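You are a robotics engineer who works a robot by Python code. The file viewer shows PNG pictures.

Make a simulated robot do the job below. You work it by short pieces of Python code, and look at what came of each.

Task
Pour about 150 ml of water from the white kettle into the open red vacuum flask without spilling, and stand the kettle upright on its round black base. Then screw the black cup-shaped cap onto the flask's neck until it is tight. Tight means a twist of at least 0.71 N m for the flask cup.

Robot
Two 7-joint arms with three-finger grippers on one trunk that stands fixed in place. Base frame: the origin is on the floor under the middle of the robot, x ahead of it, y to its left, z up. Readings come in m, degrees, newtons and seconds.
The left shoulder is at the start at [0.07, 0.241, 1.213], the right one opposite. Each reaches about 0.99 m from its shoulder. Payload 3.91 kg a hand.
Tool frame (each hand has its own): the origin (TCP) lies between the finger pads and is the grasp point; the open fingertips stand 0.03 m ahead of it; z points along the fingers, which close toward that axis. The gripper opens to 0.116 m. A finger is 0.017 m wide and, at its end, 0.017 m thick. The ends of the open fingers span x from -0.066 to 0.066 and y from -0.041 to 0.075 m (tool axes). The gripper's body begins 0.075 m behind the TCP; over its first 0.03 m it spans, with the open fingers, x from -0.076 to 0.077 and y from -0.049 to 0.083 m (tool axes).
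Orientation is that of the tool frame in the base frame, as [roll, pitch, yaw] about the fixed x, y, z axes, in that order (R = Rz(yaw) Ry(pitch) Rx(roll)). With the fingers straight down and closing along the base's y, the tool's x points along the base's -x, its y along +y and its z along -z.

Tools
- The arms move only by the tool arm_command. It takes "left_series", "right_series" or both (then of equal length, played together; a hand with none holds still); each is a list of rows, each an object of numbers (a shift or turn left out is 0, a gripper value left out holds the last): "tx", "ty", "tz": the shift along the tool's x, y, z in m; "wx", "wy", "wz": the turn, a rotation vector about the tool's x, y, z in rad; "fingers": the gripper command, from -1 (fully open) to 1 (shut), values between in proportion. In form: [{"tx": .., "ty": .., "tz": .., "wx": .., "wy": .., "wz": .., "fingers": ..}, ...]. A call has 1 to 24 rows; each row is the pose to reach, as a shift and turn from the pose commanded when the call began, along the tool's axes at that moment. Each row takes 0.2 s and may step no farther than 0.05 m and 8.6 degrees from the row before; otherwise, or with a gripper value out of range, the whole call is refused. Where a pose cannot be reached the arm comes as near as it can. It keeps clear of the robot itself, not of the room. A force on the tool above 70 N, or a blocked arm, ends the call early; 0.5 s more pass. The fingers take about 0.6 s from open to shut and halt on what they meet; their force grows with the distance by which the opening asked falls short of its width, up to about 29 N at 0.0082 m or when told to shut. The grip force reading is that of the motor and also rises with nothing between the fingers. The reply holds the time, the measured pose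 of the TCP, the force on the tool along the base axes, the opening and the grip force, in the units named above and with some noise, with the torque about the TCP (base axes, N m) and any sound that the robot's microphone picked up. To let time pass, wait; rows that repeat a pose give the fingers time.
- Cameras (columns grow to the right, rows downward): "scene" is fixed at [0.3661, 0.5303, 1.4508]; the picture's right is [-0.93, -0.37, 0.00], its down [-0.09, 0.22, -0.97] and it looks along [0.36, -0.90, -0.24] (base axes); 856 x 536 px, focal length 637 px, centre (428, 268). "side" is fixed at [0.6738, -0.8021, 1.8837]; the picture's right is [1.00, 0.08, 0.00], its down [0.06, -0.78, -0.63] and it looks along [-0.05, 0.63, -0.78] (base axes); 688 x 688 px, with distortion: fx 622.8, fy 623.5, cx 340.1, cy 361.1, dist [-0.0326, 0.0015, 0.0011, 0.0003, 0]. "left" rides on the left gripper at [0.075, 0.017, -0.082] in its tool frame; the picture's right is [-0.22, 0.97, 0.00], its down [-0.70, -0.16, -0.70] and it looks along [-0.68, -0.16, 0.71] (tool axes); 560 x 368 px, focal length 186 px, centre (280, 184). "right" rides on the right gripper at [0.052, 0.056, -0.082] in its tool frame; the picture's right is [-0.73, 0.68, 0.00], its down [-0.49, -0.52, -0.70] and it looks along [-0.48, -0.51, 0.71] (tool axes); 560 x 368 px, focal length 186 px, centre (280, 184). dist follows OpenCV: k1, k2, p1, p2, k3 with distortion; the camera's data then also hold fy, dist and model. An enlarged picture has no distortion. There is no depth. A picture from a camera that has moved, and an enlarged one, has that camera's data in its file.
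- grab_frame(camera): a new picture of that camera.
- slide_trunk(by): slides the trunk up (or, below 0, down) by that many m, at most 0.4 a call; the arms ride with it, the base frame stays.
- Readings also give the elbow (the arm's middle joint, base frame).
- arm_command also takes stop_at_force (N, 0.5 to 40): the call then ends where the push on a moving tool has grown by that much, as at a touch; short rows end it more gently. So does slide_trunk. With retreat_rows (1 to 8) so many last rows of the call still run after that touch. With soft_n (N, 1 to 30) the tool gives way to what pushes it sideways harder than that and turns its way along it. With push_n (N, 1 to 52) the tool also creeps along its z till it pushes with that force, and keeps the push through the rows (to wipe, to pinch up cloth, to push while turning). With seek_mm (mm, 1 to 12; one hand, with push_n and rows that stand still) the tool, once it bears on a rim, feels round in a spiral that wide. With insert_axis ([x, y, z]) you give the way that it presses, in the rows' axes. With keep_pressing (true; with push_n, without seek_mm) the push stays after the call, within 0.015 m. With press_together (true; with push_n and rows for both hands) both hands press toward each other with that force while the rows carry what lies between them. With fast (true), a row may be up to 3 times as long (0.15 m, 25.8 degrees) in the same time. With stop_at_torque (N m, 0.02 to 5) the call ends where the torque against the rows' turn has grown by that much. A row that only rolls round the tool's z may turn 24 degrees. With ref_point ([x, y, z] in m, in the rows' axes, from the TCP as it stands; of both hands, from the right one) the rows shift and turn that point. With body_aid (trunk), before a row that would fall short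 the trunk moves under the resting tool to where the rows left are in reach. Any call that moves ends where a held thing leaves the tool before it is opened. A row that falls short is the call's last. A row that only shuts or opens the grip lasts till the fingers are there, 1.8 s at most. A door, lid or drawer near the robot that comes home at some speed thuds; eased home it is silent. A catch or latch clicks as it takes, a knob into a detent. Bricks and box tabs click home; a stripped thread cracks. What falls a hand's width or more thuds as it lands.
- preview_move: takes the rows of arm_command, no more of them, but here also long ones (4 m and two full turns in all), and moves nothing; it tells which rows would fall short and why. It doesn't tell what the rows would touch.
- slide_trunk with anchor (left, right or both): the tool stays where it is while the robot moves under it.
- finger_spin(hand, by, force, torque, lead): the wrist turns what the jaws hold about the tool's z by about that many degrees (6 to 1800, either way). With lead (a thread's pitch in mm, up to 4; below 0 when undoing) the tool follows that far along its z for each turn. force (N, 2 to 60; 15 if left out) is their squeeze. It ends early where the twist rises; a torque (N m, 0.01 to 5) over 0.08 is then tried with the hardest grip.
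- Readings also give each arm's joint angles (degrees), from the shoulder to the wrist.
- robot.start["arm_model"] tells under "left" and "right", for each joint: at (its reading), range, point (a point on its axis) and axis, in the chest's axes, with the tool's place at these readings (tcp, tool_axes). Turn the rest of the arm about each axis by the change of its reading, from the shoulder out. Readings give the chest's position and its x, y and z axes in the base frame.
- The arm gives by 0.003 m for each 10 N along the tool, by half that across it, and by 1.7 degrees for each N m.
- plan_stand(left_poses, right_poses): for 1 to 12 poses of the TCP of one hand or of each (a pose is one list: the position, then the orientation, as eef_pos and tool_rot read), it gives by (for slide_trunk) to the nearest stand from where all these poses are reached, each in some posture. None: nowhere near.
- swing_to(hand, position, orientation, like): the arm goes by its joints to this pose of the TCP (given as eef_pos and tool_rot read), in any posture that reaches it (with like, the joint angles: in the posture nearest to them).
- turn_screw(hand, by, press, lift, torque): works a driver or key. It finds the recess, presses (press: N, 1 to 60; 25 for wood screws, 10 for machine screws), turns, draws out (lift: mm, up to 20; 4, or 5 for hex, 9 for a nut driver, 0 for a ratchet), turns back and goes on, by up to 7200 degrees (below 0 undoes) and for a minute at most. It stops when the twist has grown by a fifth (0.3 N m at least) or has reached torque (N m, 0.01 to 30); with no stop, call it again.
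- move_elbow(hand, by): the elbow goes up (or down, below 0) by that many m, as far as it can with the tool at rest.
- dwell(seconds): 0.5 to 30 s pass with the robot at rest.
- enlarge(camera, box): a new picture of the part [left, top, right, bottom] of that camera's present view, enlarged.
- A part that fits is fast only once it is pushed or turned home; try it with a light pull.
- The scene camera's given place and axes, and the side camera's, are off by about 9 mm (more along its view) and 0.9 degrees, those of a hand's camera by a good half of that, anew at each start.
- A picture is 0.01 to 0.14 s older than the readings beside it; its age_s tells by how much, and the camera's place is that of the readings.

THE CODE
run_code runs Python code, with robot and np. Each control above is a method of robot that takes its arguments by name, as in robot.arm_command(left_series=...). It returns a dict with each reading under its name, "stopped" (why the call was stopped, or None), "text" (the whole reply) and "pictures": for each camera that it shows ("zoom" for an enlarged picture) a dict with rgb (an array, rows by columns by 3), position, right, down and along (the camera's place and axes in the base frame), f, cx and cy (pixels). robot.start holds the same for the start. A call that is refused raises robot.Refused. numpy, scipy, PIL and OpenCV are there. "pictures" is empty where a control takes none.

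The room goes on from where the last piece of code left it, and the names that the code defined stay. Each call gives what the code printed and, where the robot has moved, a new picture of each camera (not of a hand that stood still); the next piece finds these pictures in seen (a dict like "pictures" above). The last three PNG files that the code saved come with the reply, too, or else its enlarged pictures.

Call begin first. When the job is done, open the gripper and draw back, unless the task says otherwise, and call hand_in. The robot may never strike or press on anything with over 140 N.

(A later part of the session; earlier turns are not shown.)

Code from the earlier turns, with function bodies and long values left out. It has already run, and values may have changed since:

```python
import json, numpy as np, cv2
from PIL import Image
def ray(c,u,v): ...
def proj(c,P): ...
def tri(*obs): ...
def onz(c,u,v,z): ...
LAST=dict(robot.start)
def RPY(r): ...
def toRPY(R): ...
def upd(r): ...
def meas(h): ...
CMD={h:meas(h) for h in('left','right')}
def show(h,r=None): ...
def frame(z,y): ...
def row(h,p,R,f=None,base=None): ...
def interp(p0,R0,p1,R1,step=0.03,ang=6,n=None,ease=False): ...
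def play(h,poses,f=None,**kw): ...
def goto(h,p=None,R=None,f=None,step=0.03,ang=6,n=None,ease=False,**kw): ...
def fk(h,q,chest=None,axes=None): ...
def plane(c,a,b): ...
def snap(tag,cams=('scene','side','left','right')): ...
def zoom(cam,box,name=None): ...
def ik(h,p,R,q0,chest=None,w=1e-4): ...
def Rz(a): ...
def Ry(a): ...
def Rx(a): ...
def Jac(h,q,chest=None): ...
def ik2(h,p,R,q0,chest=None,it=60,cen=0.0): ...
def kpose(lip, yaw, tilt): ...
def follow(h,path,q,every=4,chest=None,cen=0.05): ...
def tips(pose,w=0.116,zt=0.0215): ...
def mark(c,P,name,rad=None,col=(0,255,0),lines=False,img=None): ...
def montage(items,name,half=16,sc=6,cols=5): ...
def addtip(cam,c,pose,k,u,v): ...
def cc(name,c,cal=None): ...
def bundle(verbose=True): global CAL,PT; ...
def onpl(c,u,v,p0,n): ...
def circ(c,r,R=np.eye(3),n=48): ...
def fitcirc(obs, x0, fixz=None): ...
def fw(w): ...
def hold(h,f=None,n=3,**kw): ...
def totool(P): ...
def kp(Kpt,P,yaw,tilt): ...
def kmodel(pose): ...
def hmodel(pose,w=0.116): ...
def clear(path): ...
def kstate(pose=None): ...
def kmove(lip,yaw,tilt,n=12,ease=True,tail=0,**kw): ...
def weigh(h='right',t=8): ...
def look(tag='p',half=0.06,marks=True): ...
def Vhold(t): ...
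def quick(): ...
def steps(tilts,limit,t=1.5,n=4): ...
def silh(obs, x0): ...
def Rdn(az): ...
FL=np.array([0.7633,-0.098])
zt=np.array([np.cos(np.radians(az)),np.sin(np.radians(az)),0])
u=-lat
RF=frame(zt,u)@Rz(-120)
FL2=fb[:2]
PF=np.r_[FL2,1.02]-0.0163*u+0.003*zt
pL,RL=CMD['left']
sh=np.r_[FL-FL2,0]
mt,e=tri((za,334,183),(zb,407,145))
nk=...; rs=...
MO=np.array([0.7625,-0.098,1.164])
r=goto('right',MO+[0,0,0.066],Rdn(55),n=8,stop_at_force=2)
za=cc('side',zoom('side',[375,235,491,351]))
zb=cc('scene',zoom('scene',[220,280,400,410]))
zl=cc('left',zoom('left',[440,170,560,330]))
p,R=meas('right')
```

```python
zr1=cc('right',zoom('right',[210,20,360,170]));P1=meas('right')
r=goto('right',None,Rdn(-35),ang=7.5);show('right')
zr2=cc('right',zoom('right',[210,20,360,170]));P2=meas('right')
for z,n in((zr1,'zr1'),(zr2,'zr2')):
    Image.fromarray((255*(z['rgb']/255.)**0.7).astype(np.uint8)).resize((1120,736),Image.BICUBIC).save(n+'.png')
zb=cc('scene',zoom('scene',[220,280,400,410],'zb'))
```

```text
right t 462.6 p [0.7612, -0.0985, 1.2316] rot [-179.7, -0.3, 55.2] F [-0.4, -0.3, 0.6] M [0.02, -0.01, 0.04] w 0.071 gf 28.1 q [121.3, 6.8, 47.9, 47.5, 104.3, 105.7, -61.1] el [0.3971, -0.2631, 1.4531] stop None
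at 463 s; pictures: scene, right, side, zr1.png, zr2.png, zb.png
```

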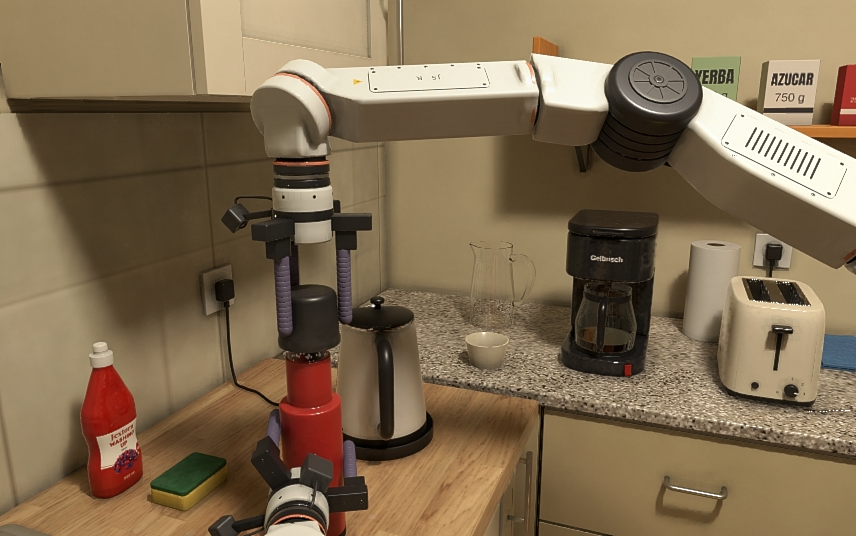

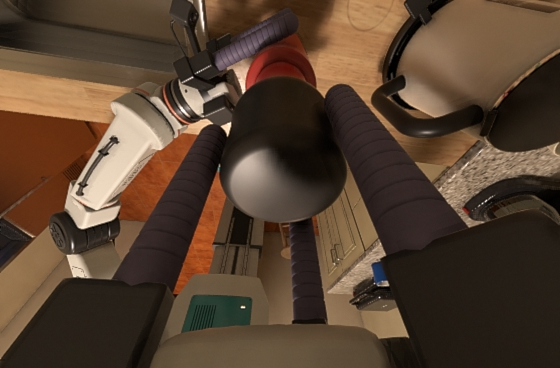

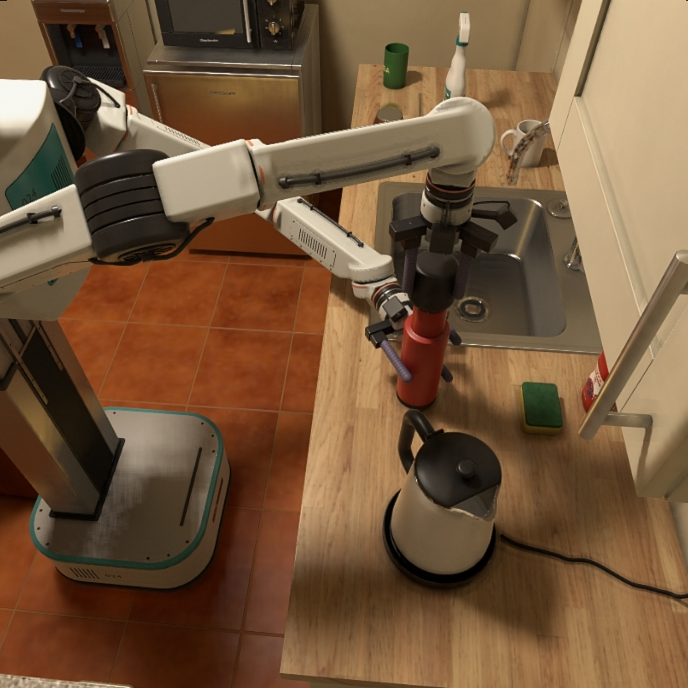

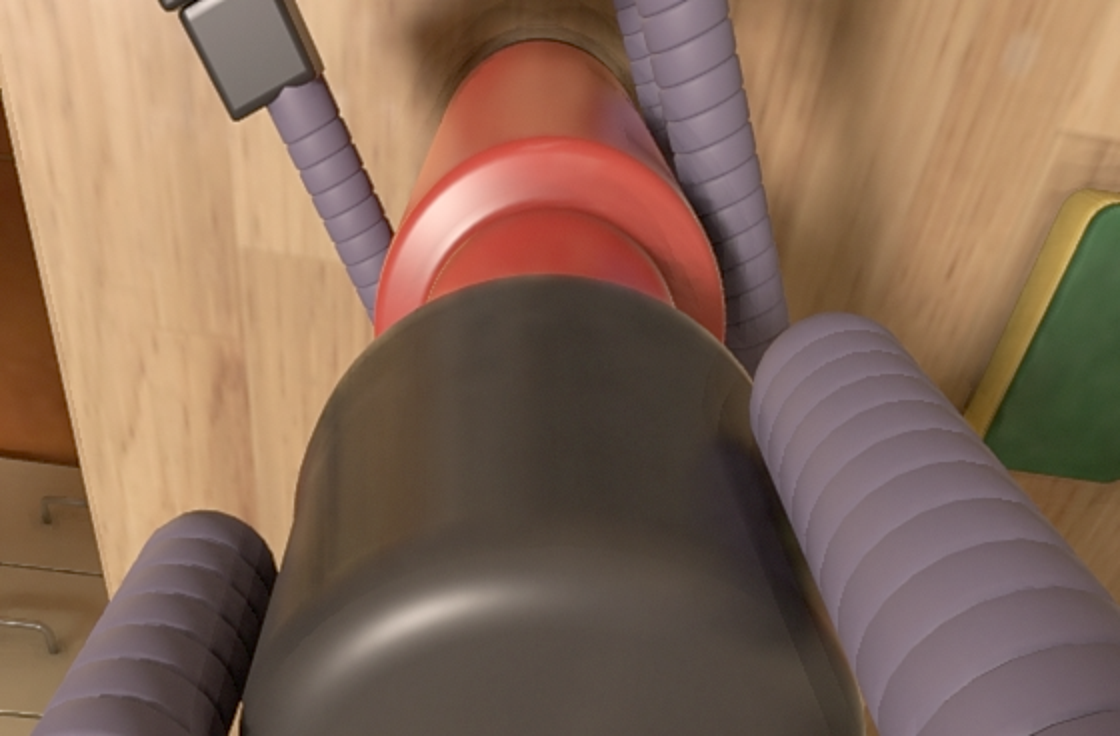

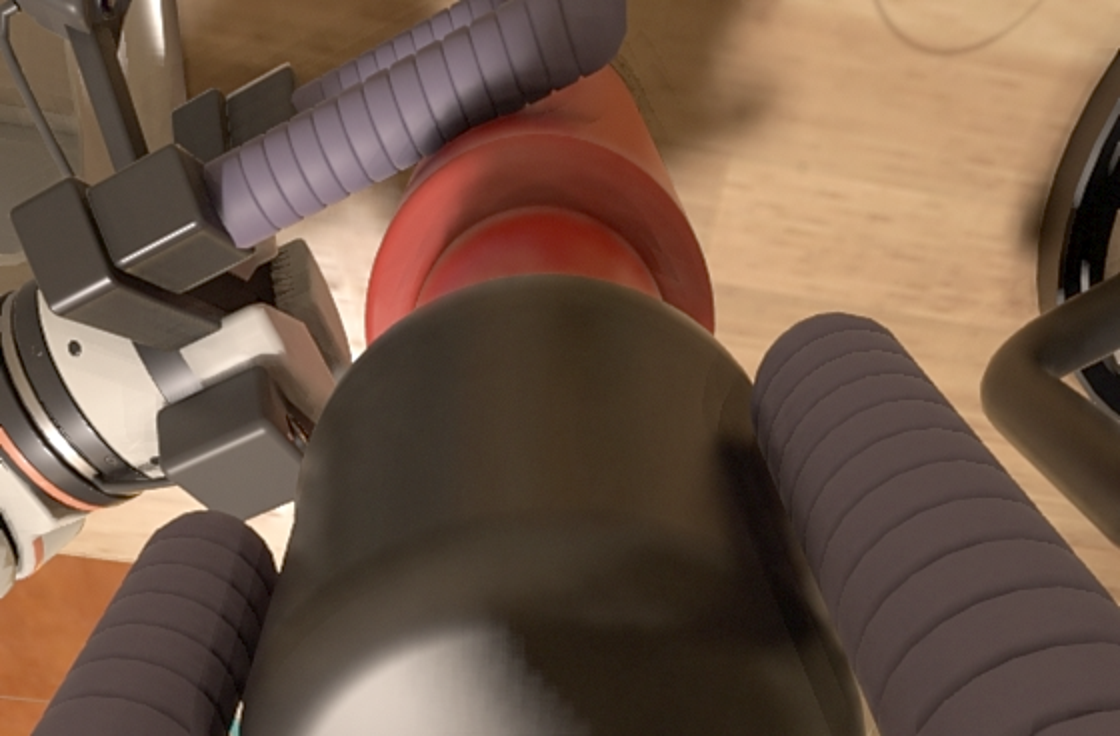

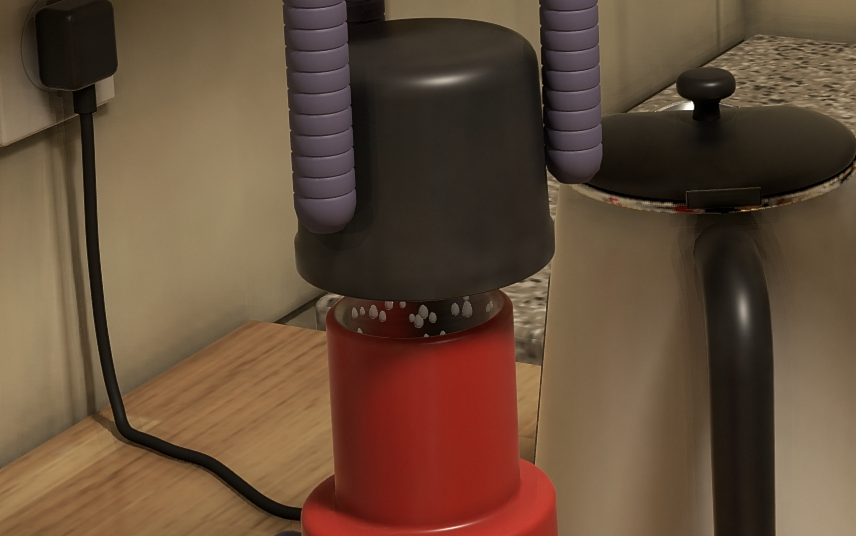

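```python
MO=np.array([0.763,-0.096,1.164])
r=goto('right',MO+[0,0,0.064],Rdn(55),ang=7.5);show('right')
r=goto('right',MO+[0,0,0.040],Rdn(55),n=12,stop_at_force=3);show('right');show('left')
if not r['stopped']:
    print(weigh(t=1))
    r=goto('right',MO+[0,0,-0.008],Rdn(55),n=20,stop_at_force=4);show('right');show('left')
print(r['text'])
print(weigh(t=1))
zb=cc('scene',zoom('scene',[220,290,400,440],'zb'))
za=cc('side',zoom('side',[375,255,491,371],'za'))
```

```text
right t 465.4 p [0.7612, -0.0964, 1.2291] rot [180.0, -0.3, 144.9] F [-1.6, 0.0, -0.2] M [0.01, -0.02, 0.02] w 0.071 gf 28.0 q [119.9, 7.2, 50.9, 46.8, 100.5, 107.3, -150.7] el [0.3986, -0.2623, 1.4473] stop None
STOPPED stopped in row 9 (right hand): the force on the tool changed by as much as was asked; the commanded pose now lies on the row's line, as far along as the tool got
right t 467.8 p [0.7617, -0.0963, 1.2143] rot [179.8, -0.1, 145.2] F [0.6, 0.1, 0.1] M [0.03, 0.02, -0.04] w 0.071 gf 28.2 q [119.3, 8.3, 51.5, 49.1, 100.4, 104.8, -148.8] el [0.4034, -0.2676, 1.4406] stop stopped in row 9 (right hand): the force on the tool changed by as much as was asked; the commanded pose now lies on the row's line, as far along as the tool got
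left t 467.8 p [0.7792, -0.0945, 1.0195] rot [90.2, 29.8, 30.3] F [-0.7, -0.2, -0.6] M [0.07, -0.08, 0.02] w 0.104 gf 29.2 q [49.8, 19.8, 118.9, 70.4, -28.1, -21.3, -151.2] el [0.353, 0.342, 1.063] stop stopped in row 9 (right hand): the force on the tool changed by as much as was asked; the commanded pose now lies on the row's line, as far along as the tool got
time_s: 467.8
left_eef_pos: [0.7792, -0.0945, 1.0195]
left_tool_rot: [90.2, 29.8, 30.3]
left_contact_force: [-0.7, -0.2, -0.6]
left_moment: [0.07, -0.08, 0.02]
left_grip_width: 0.104
left_gripper_force: 29.2
left_joint angles: [49.8, 19.8, 118.9, 70.4, -28.1, -21.3, -151.2]
left_elbow: [0.353, 0.342, 1.063]
right_eef_pos: [0.7617, -0.0963, 1.2143]
right_tool_rot: [179.8, -0.1, 145.2]
right_contact_force: [0.6, 0.1, 0.1]
right_moment: [0.03, 0.02, -0.04]
right_grip_width: 0.071
right_gripper_force: 28.2
right_joint angles: [119.3, 8.3, 51.5, 49.1, 100.4, 104.8, -148.8]
right_elbow: [0.4034, -0.2676, 1.4406]
right joints allow a turn about the tool's z of: [330.0, -20.0]
trunk travel left (down, up): [-0.816, 0.024]
chest position: [0.0061, -0.0011, 1.2785]
chest axes: [[1.0, 0.0001, -0.0052], [-0.0001, 1.0, -0.0002], [0.0052, 0.0002, 1.0]]
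stopped in row 9 (right hand): the force on the tool changed by as much as was asked; the commanded pose now lies on the row's line, as far along as the tool got
[-0.12  0.04  0.14]
at 469 s; pictures: scene, right, side, zb.png, za.png
```

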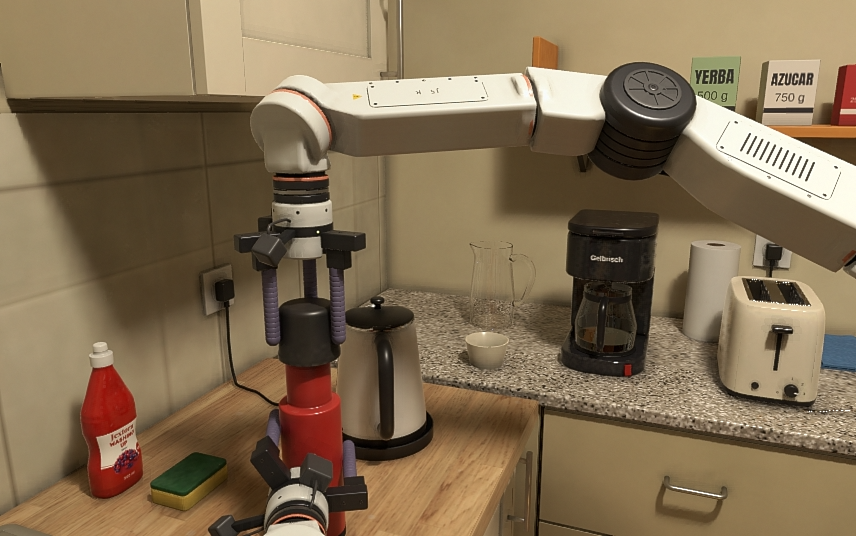

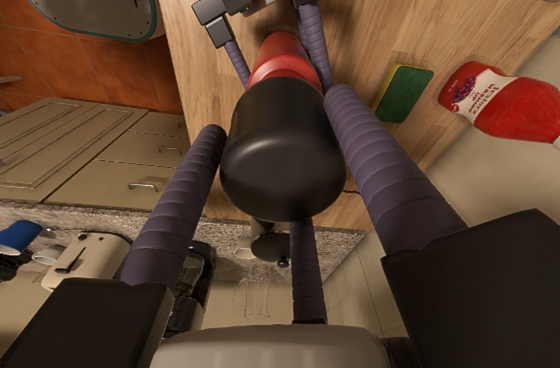

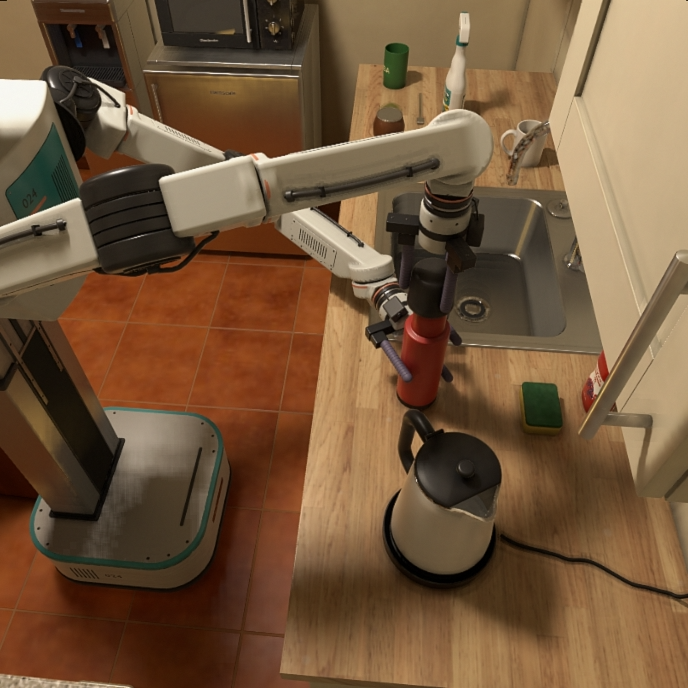

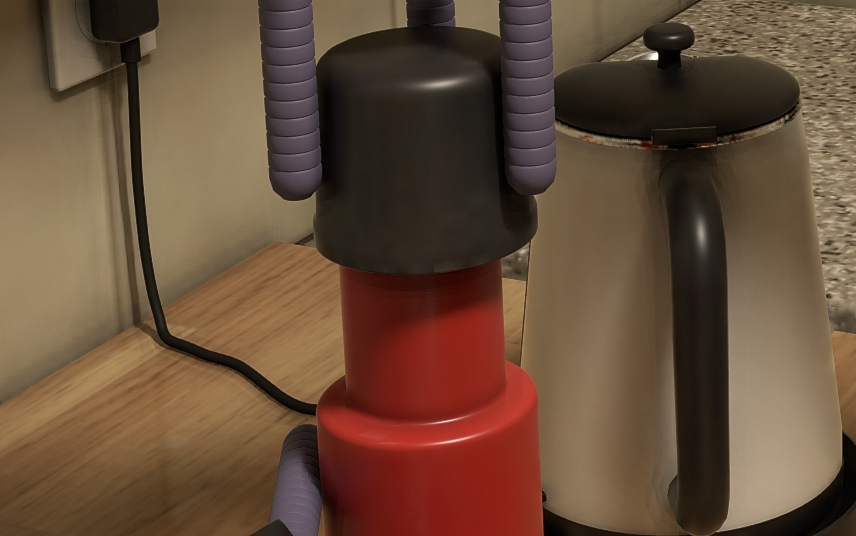

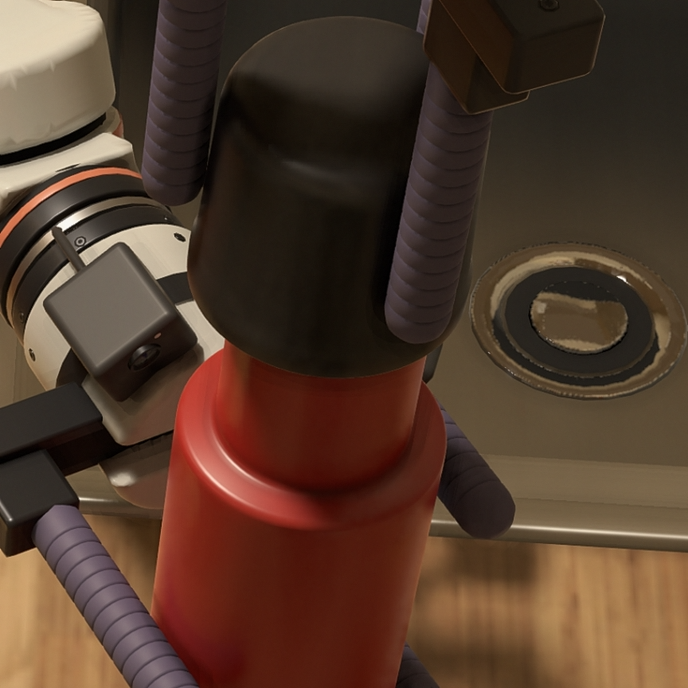

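```python
def wrench(h='right',n=5,t=0.5):
    F=[];M=[]
    for i in range(n):
        r=upd(robot.dwell(seconds=t));F.append(r[h+'_mean force']);M.append(r[h+'_moment'])
    return np.mean(F,0),np.mean(M,0)
F0,M0=wrench();print(F0,M0)
CMD['right']=(np.array([0.763,-0.096,1.2135]),Rdn(55))
for i in range(3):
    r=goto('right',CMD['right'][0]-[0,0,0.001],None,n=2)
    F,M=wrench(n=4);print(F,M,LAST['right_eef_pos'],LAST['left_contact_force'])
    if F[2]>6:break
dz=-0.051
print('contact at',np.array([(dz*F[0]-M[1])/F[2],(M[0]+dz*F[1])/F[2]]))
```

```text
[-0.034  0.13   0.042] [-0.004 -0.036 -0.012]
[-0.4925  0.09    2.2175] [-0.02   -0.0525  0.    ] [0.762, -0.0967, 1.2143] [1.1, 0.2, -2.7]
[-0.635  -0.755   4.3525] [-0.06   -0.1225 -0.0275] [0.762, -0.0962, 1.2142] [1.2, 1.1, -4.0]
[-0.78  -0.975  6.12 ] [-0.1    -0.135  -0.0425] [0.7621, -0.0959, 1.2141] [1.4, 1.7, -4.6]
contact at [ 0.0286 -0.0082]
at 479 s; pictures: scene, side
```

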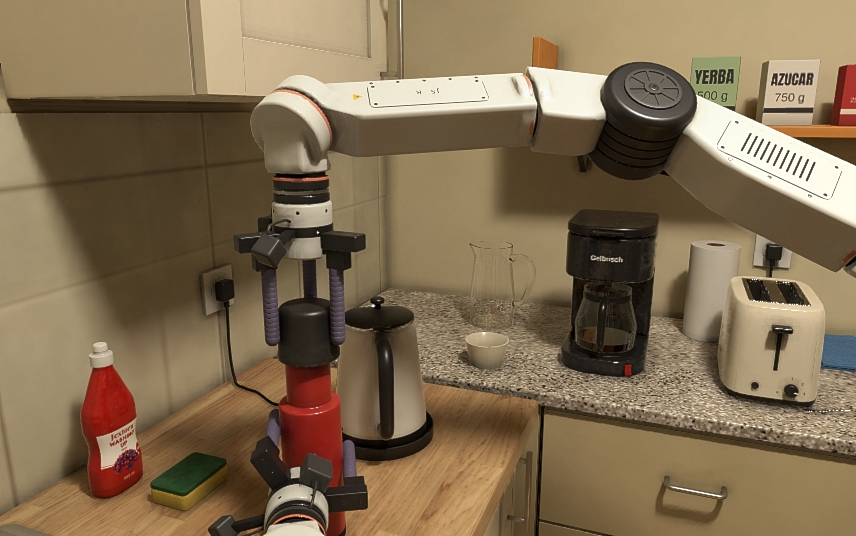

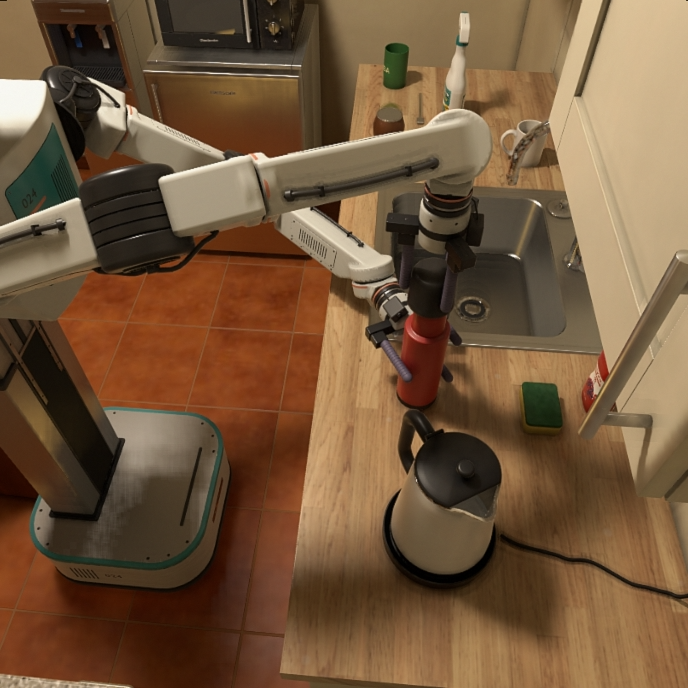

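```python
MO=np.array([0.7647,-0.0963,1.164])
r=goto('right',[0.7635,-0.096,1.217],Rdn(55),n=3)
r=goto('right',[MO[0],MO[1],1.217],Rdn(55),n=3);show('right')
r=goto('right',[MO[0],MO[1],1.205],Rdn(55),n=12,stop_at_force=4);show('right');show('left')
F,M=wrench(n=3);print(F,M,'contact at',np.array([(dz*F[0]-M[1])/F[2],(M[0]+dz*F[1])/F[2]]))
```

```text
right t 480.6 p [0.7634, -0.0966, 1.2181] rot [179.9, -0.3, 145.2] F [-0.8, -0.4, 0.4] M [0.04, 0.02, 0.0] w 0.071 gf 28.1 q [119.3, 7.9, 51.5, 48.2, 100.3, 105.6, -149.5] el [0.4023, -0.2679, 1.4422] stop None
right t 483.3 p [0.7632, -0.097, 1.2058] rot [179.9, -0.3, 145.2] F [-0.8, 0.1, -1.3] M [0.01, 0.01, -0.01] w 0.071 gf 28.5 q [118.4, 8.3, 51.7, 48.9, 100.3, 104.1, -148.4] el [0.4054, -0.2716, 1.4391] stop None
left t 483.3 p [0.7795, -0.0948, 1.0195] rot [90.2, 29.6, 30.2] F [-0.5, -0.1, -2.5] M [0.02, -0.09, 0.01] w 0.1038 gf 29.1 q [49.8, 19.7, 119.0, 70.4, -28.0, -21.4, -151.3] el [0.3537, 0.3404, 1.0597] stop None
[ 0.16  0.17 -0.52] [ 0.0167 -0.0167 -0.02  ] contact at [-0.0164 -0.0154]
at 485 s; pictures: scene, right, side
```

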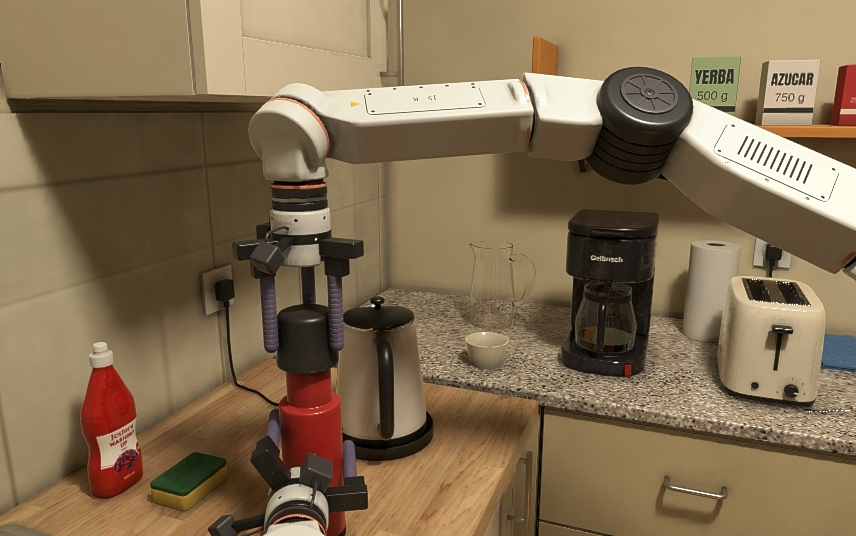

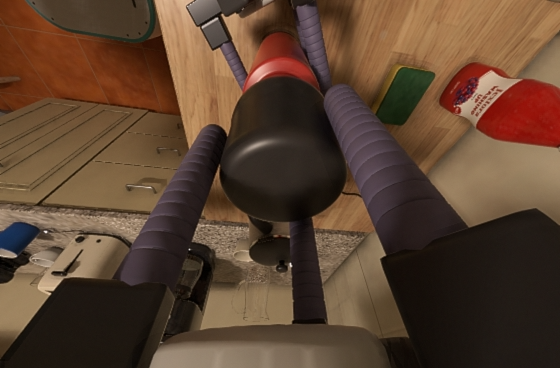

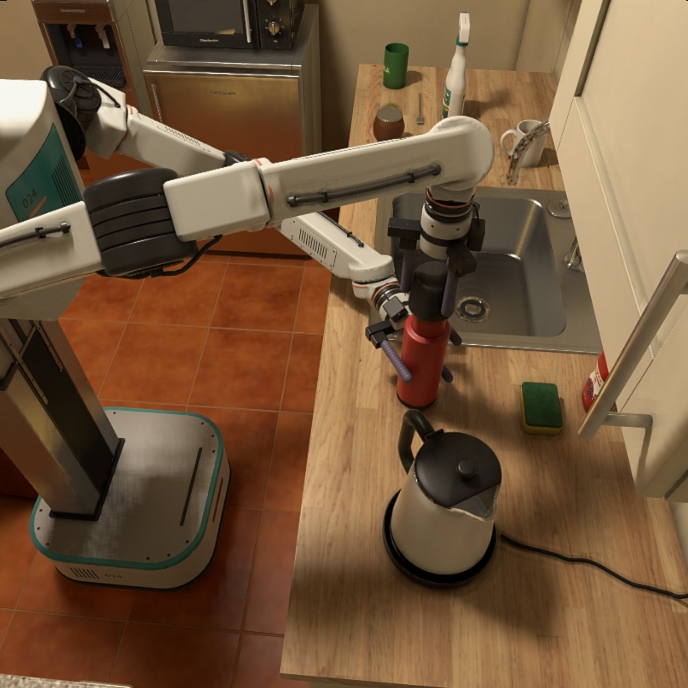

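```python
r=goto('right',[MO[0],MO[1],1.157],Rdn(55),n=24,stop_at_force=4);show('right');show('left');print(r['text'])
F,M=wrench(n=3);print(F,M)
zb=cc('scene',zoom('scene',[220,300,400,440],'zb'))
za=cc('side',zoom('side',[375,265,491,381],'za'))
```

```text
STOPPED stopped in row 23 (right hand): the force on the tool changed by as much as was asked; the commanded pose now lies on the row's line, as far along as the tool got
right t 490.0 p [0.7631, -0.0964, 1.1639] rot [179.8, 0.0, 145.2] F [1.1, 0.4, -0.3] M [0.0, -0.07, 0.0] w 0.071 gf 27.7 q [116.0, 9.8, 52.5, 52.7, 99.7, 98.9, -144.0] el [0.411, -0.279, 1.4217] stop stopped in row 23 (right hand): the force on the tool changed by as much as was asked; the commanded pose now lies on the row's line, as far along as the tool got
left t 490.0 p [0.7793, -0.0945, 1.0195] rot [90.1, 29.7, 30.1] F [-0.1, -0.4, -2.7] M [-0.03, 0.0, 0.06] w 0.1041 gf 28.8 q [49.6, 19.7, 119.2, 70.4, -28.0, -21.5, -151.6] el [0.3537, 0.3404, 1.0597] stop stopped in row 23 (right hand): the force on the tool changed by as much as was asked; the commanded pose now lies on the row's line, as far along as the tool got
time_s: 490.0
left_eef_pos: [0.7793, -0.0945, 1.0195]
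left_tool_rot: [90.1, 29.7, 30.1]
left_contact_force: [-0.1, -0.4, -2.7]
left_moment: [-0.03, 0.0, 0.06]
left_grip_width: 0.1041
left_gripper_force: 28.8
left_joint angles: [49.6, 19.7, 119.2, 70.4, -28.0, -21.5, -151.6]
left_elbow: [0.3537, 0.3404, 1.0597]
right_eef_pos: [0.7631, -0.0964, 1.1639]
right_tool_rot: [179.8, 0.0, 145.2]
right_contact_force: [1.1, 0.4, -0.3]
right_moment: [0.0, -0.07, 0.0]
right_grip_width: 0.071
right_gripper_force: 27.7
right_joint angles: [116.0, 9.8, 52.5, 52.7, 99.7, 98.9, -144.0]
right_elbow: [0.411, -0.279, 1.4217]
right joints allow a turn about the tool's z of: [320.0, -20.0]
trunk travel left (down, up): [-0.816, 0.024]
chest position: [0.0069, 0.001, 1.2786]
chest axes: [[1.0, -0.0001, -0.0055], [0.0001, 1.0, 0.0], [0.0055, 0.0, 1.0]]
stopped in row 23 (right hand): the force on the tool changed by as much as was asked; the commanded pose now lies on the row's line, as far along as the tool got
[-0.1267 -0.3267  0.3267] [-0.1133 -0.0867 -0.0167]
at 492 s; pictures: scene, right, side, zb.png, za.png
```

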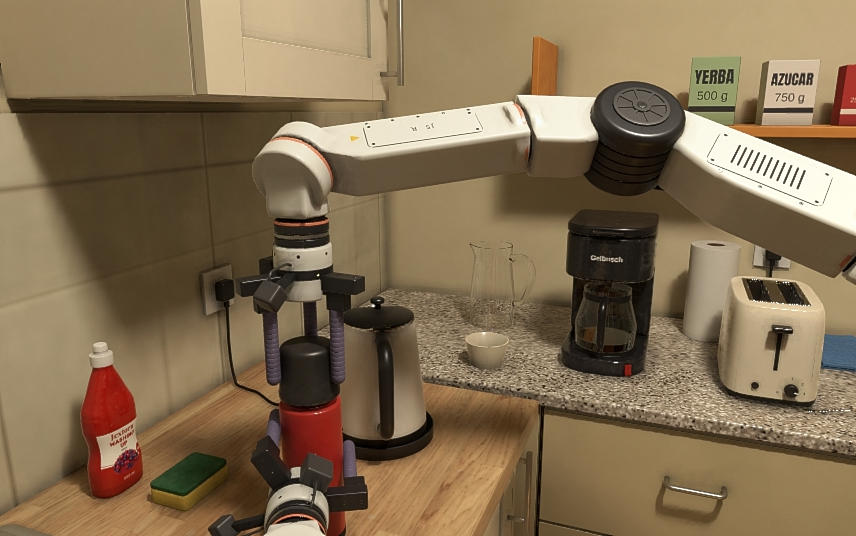

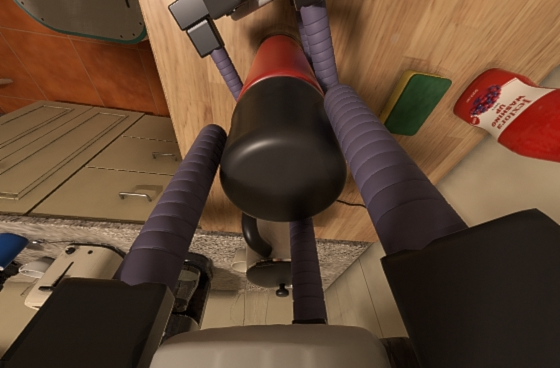

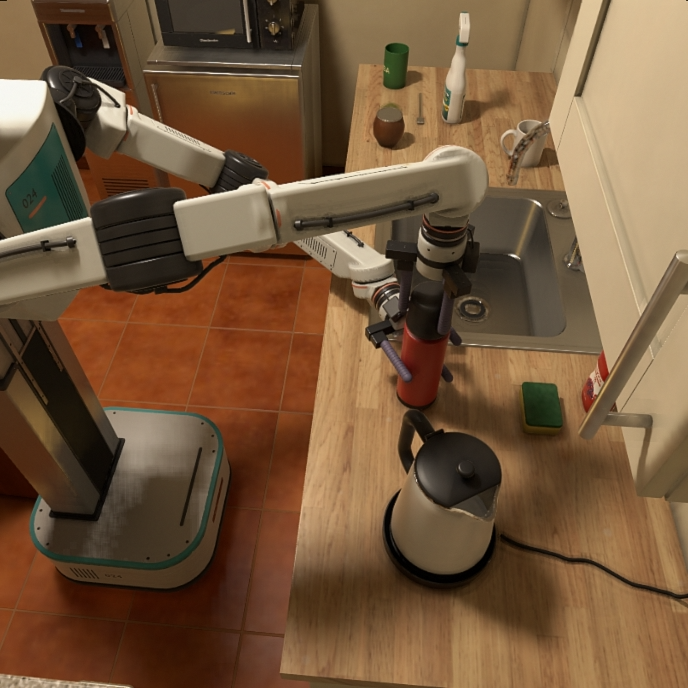

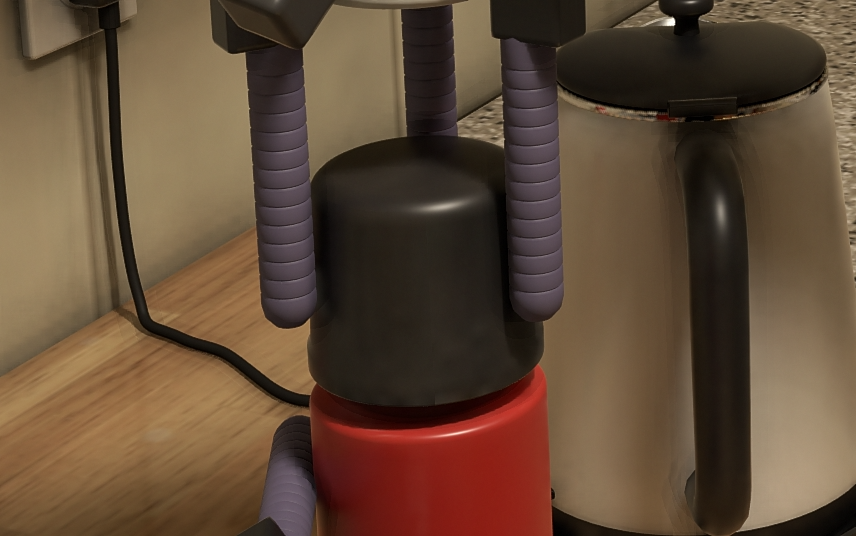

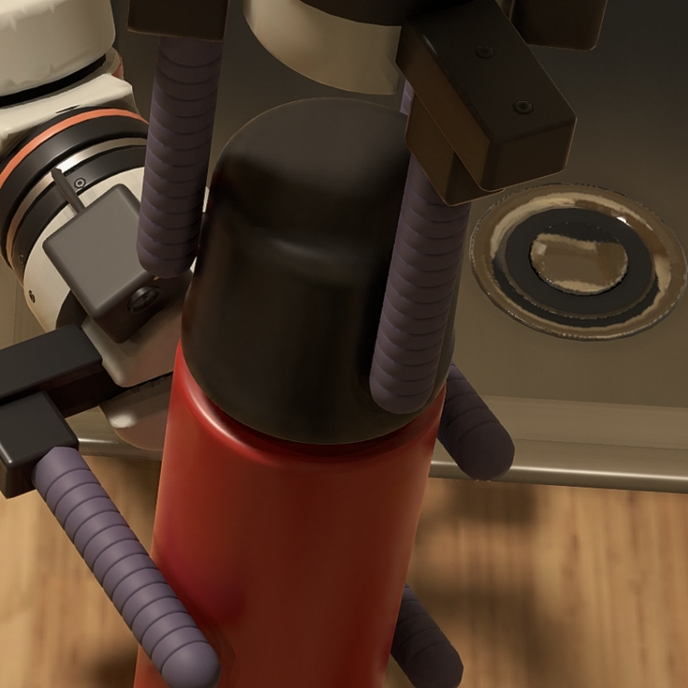

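```python
def twist(deg,step=6,push=6,tq=0.5):
    n=int(np.ceil(abs(deg)/step));rows=[dict(wz=float(np.radians(deg*(i+1)/n)),fingers=1.0) for i in range(n)]
    kw={}
    if push:kw['push_n']=push
    if tq:kw['stop_at_torque']=tq
    r=upd(robot.arm_command(right_series=rows,**kw));CMD['right']=meas('right')
    show('right');print('   left F',r['left_contact_force'],'M',r['left_moment'],r['left_tool_rot'],r['left_eef_pos'])
    known=set(robot.start)
    print('   ',[l for l in r['text'].split('\n') if l.split(':')[0] not in known])
    return r
r=twist(60)
if not r['stopped']:r=twist(90)
```

```text
right t 493.9 p [0.7644, -0.0966, 1.1637] rot [179.8, 0.0, 85.2] F [0.6, 0.1, 5.8] M [-0.27, 0.02, 0.08] w 0.071 gf 28.3 q [116.2, 9.6, 51.6, 52.8, 100.7, 98.3, -84.0] el [0.4089, -0.2769, 1.4229] stop None
   left F [0.8, 1.1, -4.9] M [0.01, -0.23, -0.12] [90.1, 29.5, 30.0] [0.7789, -0.0943, 1.0196]
    ["right joints allow a turn about the tool's z of: [260.0, -80.0]"]
right t 497.4 p [0.7631, -0.0977, 1.1629] rot [-180.0, 0.2, -4.9] F [-0.2, -1.6, 6.4] M [-0.37, 0.03, 0.05] w 0.071 gf 28.0 q [116.7, 8.8, 49.5, 52.1, 103.1, 98.0, 5.3] el [0.4093, -0.271, 1.4243] stop None
   left F [1.7, 1.0, -3.8] M [-0.01, -0.26, -0.11] [90.3, 29.7, 30.1] [0.7794, -0.0944, 1.0195]
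    ["right joints allow a turn about the tool's z of: [170.0, -170.0]"]
at 497 s; pictures: scene, right, side
```

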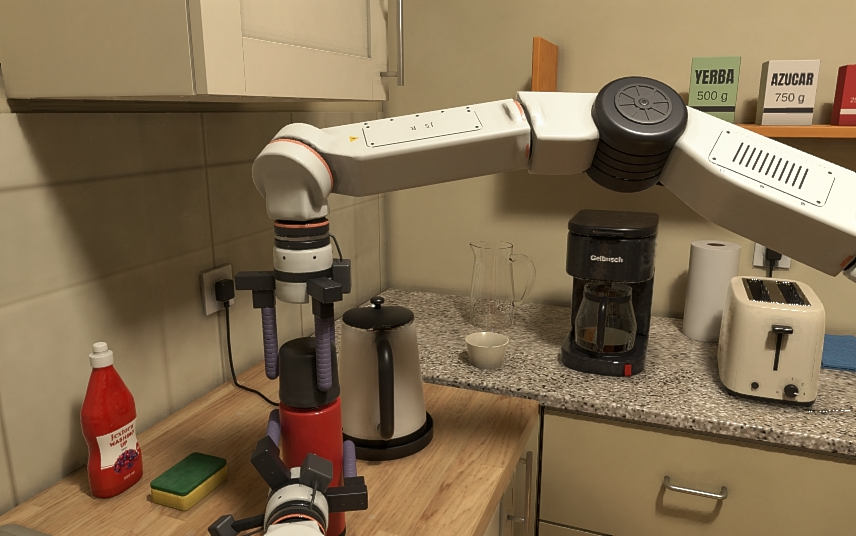

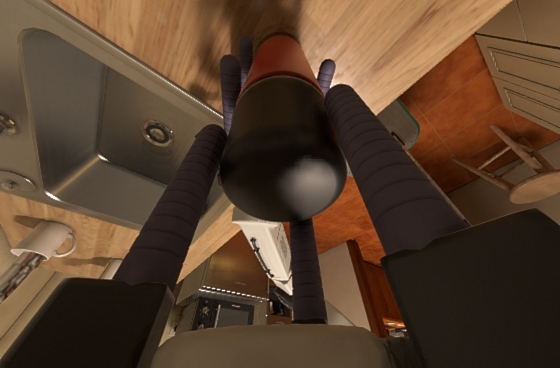

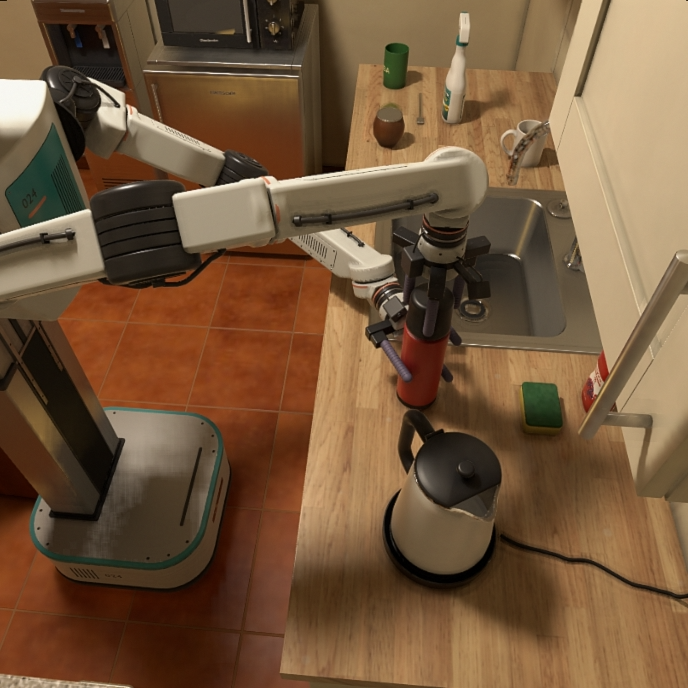

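```python
r=twist(80,step=5)
if not r['stopped']:r=twist(72,step=4)
zb=cc('scene',zoom('scene',[220,300,400,440],'zb'))
```

```text
right t 501.0 p [0.7632, -0.0969, 1.161] rot [179.7, 0.1, -84.9] F [-1.8, -0.9, 4.7] M [-0.28, -0.01, 0.04] w 0.071 gf 28.4 q [117.5, 8.0, 47.1, 52.1, 106.1, 97.0, 84.9] el [0.409, -0.2704, 1.4283] stop None
   left F [0.9, 0.5, -3.0] M [0.05, 0.1, -0.1] [90.3, 29.8, 30.1] [0.7795, -0.0944, 1.0195]
    ["right joints allow a turn about the tool's z of: [90.0, -250.0]"]
right t 505.0 p [0.7632, -0.0966, 1.1602] rot [179.7, 0.0, -156.8] F [-0.3, 0.8, 4.5] M [-0.16, -0.08, 0.09] w 0.071 gf 28.3 q [118.6, 7.3, 44.2, 52.6, 109.8, 95.1, 156.8] el [0.404, -0.2635, 1.4342] stop None
   left F [0.3, -0.1, -4.4] M [0.08, 0.0, -0.06] [90.3, 29.5, 30.0] [0.7792, -0.0947, 1.0196]
    ["right joints allow a turn about the tool's z of: [20.0, -330.0]"]
at 505 s; pictures: scene, right, side, zb.png
```

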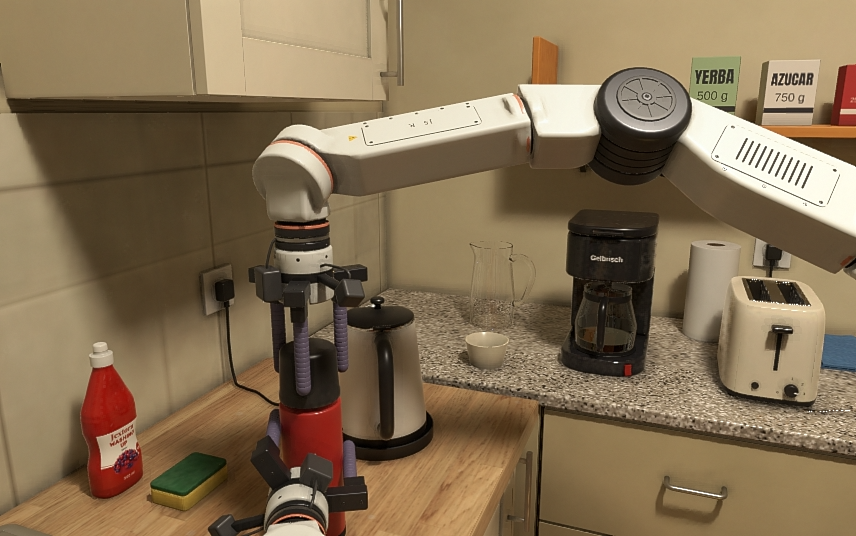

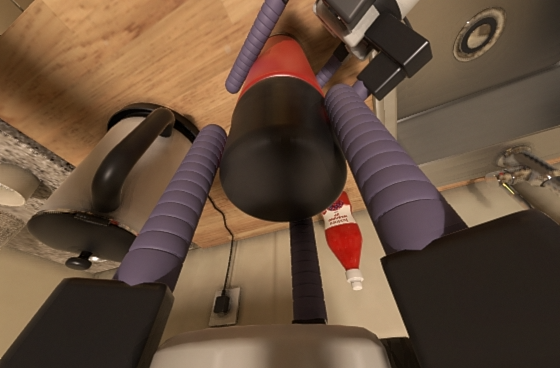

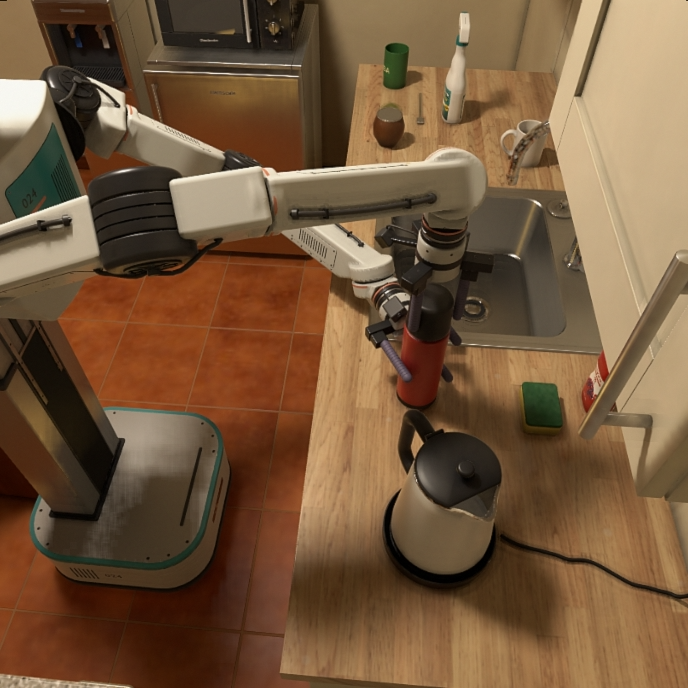

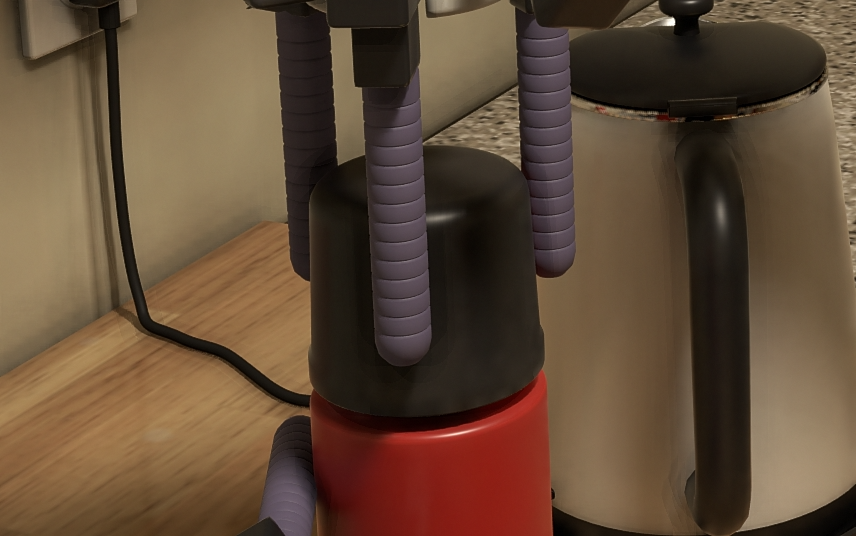

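```python
def spin(deg,f,step=12):
    n=int(np.ceil(abs(deg)/step));rows=[dict(wz=float(np.radians(deg*(i+1)/n)),fingers=float(f)) for i in range(n)]
    r=upd(robot.arm_command(right_series=rows));CMD['right']=meas('right');show('right');return r
r=upd(robot.arm_command(right_series=[dict(fingers=fw(0.088))]*2));show('right')
r=spin(-135,fw(0.088));r=spin(-135,fw(0.088))
r=upd(robot.arm_command(right_series=[dict(fingers=fw(0.076))]*2+[dict(fingers=1.0)]*3));show('right')
r=twist(72,step=4)
if not r['stopped']:r=twist(72,step=4)
```

```text
right t 505.8 p [0.7624, -0.0964, 1.1584] rot [179.6, 0.0, -156.8] F [0.4, 0.8, -0.3] M [0.04, -0.05, -0.02] w 0.0883 gf 0.0 q [118.6, 7.3, 44.2, 53.0, 109.8, 94.8, 157.3] el [0.4055, -0.2713, 1.4352] stop None
right t 508.8 p [0.7622, -0.0967, 1.1585] rot [-179.8, 0.1, -22.0] F [0.2, 0.4, 0.0] M [0.0, -0.01, -0.03] w 0.0883 gf 0.1 q [115.7, 10.1, 52.3, 53.3, 100.0, 98.1, 23.8] el [0.4107, -0.2805, 1.4222] stop None
right t 511.5 p [0.7623, -0.0974, 1.1579] rot [179.9, -0.6, 113.2] F [0.2, 0.9, -0.3] M [0.04, 0.01, -0.01] w 0.0883 gf 0.0 q [113.9, 11.4, 56.6, 53.3, 95.2, 100.0, -111.2] el [0.4128, -0.2884, 1.4148] stop None
right t 513.1 p [0.7626, -0.0961, 1.1582] rot [-179.9, -0.4, 113.0] F [-0.1, -0.3, 0.0] M [0.0, -0.07, -0.05] w 0.0714 gf 28.5 q [113.8, 11.1, 56.5, 52.7, 95.2, 100.3, -111.5] el [0.4163, -0.2875, 1.4112] stop None
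right t 515.9 p [0.764, -0.0947, 1.158] rot [179.9, -0.4, 74.0] F [0.3, -0.3, 0.7] M [0.0, -0.13, -0.14] w 0.0712 gf 28.8 q [114.1, 11.4, 56.5, 53.8, 95.2, 99.5, -71.6] el [0.4126, -0.288, 1.4143] stop stopped in row 11 (right hand): the torque grew by the amount asked; the commanded pose is now the measured one
   left F [-0.2, 0.8, -3.7] M [0.04, 0.18, 0.15] [90.0, 29.6, 29.5] [0.7789, -0.0944, 1.0196]
    ["right joints allow a turn about the tool's z of: [250.0, -90.0]", 'stopped in row 11 (right hand): the torque grew by the amount asked; the commanded pose is now the measured one']
at 516 s; pictures: scene, right, side
```

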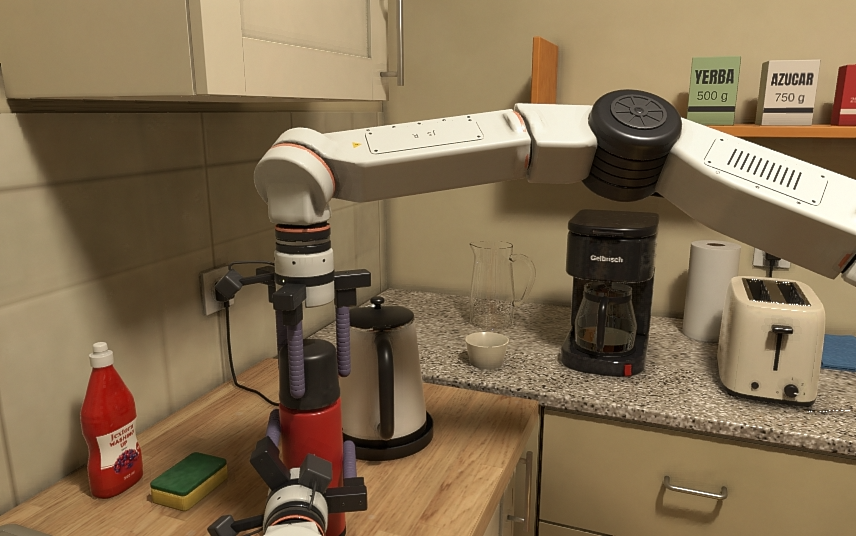

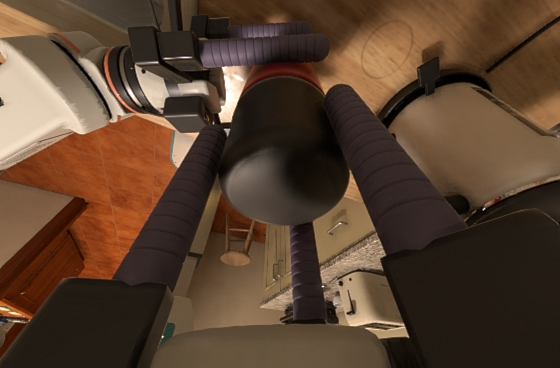

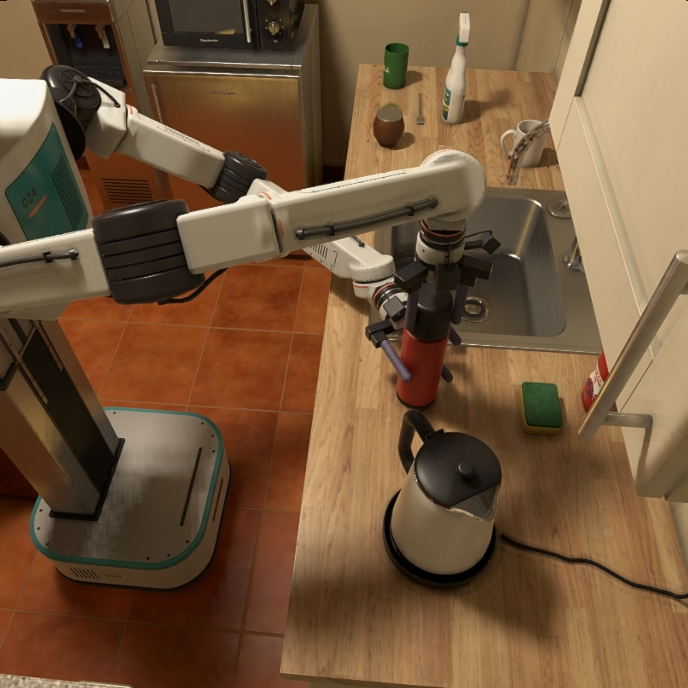

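```python
for i in range(16):
    r=upd(robot.arm_command(right_series=[dict(wz=float(np.radians(0.75)),fingers=1.0),dict(wz=float(np.radians(1.5)),fingers=1.0)]))
    Ms=[r['right_moment']];Ml=[r['left_moment']]
    for k in range(2):
        r=upd(robot.dwell(seconds=0.5));Ms.append(r['right_moment']);Ml.append(r['left_moment'])
    M=np.mean(Ms,0);print(i,'yaw',r['right_tool_rot'][2],'M',M,'left M',np.mean(Ml,0),'F',r['right_mean force'],r['left_tool_rot'],[l for l in r['text'].split('\n') if 'sound' in l or 'heard' in l])
    if M[2]>0.95:break
CMD['right']=meas('right')
zb=cc('scene',zoom('scene',[220,300,400,440],'zb'))
```

```text
0 yaw 73.3 M [ 0.0133 -0.14    0.11  ] left M [-0.03   -0.02   -0.0733] F [0.48, -1.25, 0.52] [89.9, 29.7, 28.7] []
1 yaw 72.4 M [ 0.0567 -0.0433  0.4867] left M [-0.0433 -0.0667 -0.52  ] F [-0.39, -0.04, 0.42] [90.1, 29.7, 28.2] []
2 yaw 71.0 M [-0.03   -0.0167  0.61  ] left M [-0.0167 -0.0333 -0.6333] F [-0.67, -0.33, 0.85] [90.0, 29.7, 28.2] []
3 yaw 69.6 M [-0.0033 -0.03    0.6033] left M [-0.1067 -0.09   -0.5933] F [0.33, -0.68, 0.53] [89.9, 29.8, 28.2] []
4 yaw 68.3 M [ 0.01   -0.0367  0.7067] left M [-0.0133  0.0067 -0.73  ] F [-0.3, -0.63, -0.08] [89.9, 29.8, 27.9] []
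5 yaw 67.2 M [0.09   0.0367 0.93  ] left M [-0.06   -0.09   -0.9033] F [-1.17, 0.64, 0.61] [90.2, 29.8, 28.5] []
6 yaw 65.5 M [ 0.0233 -0.03    0.9533] left M [ 0.02   -0.13   -0.9467] F [-0.06, 0.26, 0.77] [90.1, 29.7, 28.4] []
at 528 s; pictures: scene, right, side, zb.png
```

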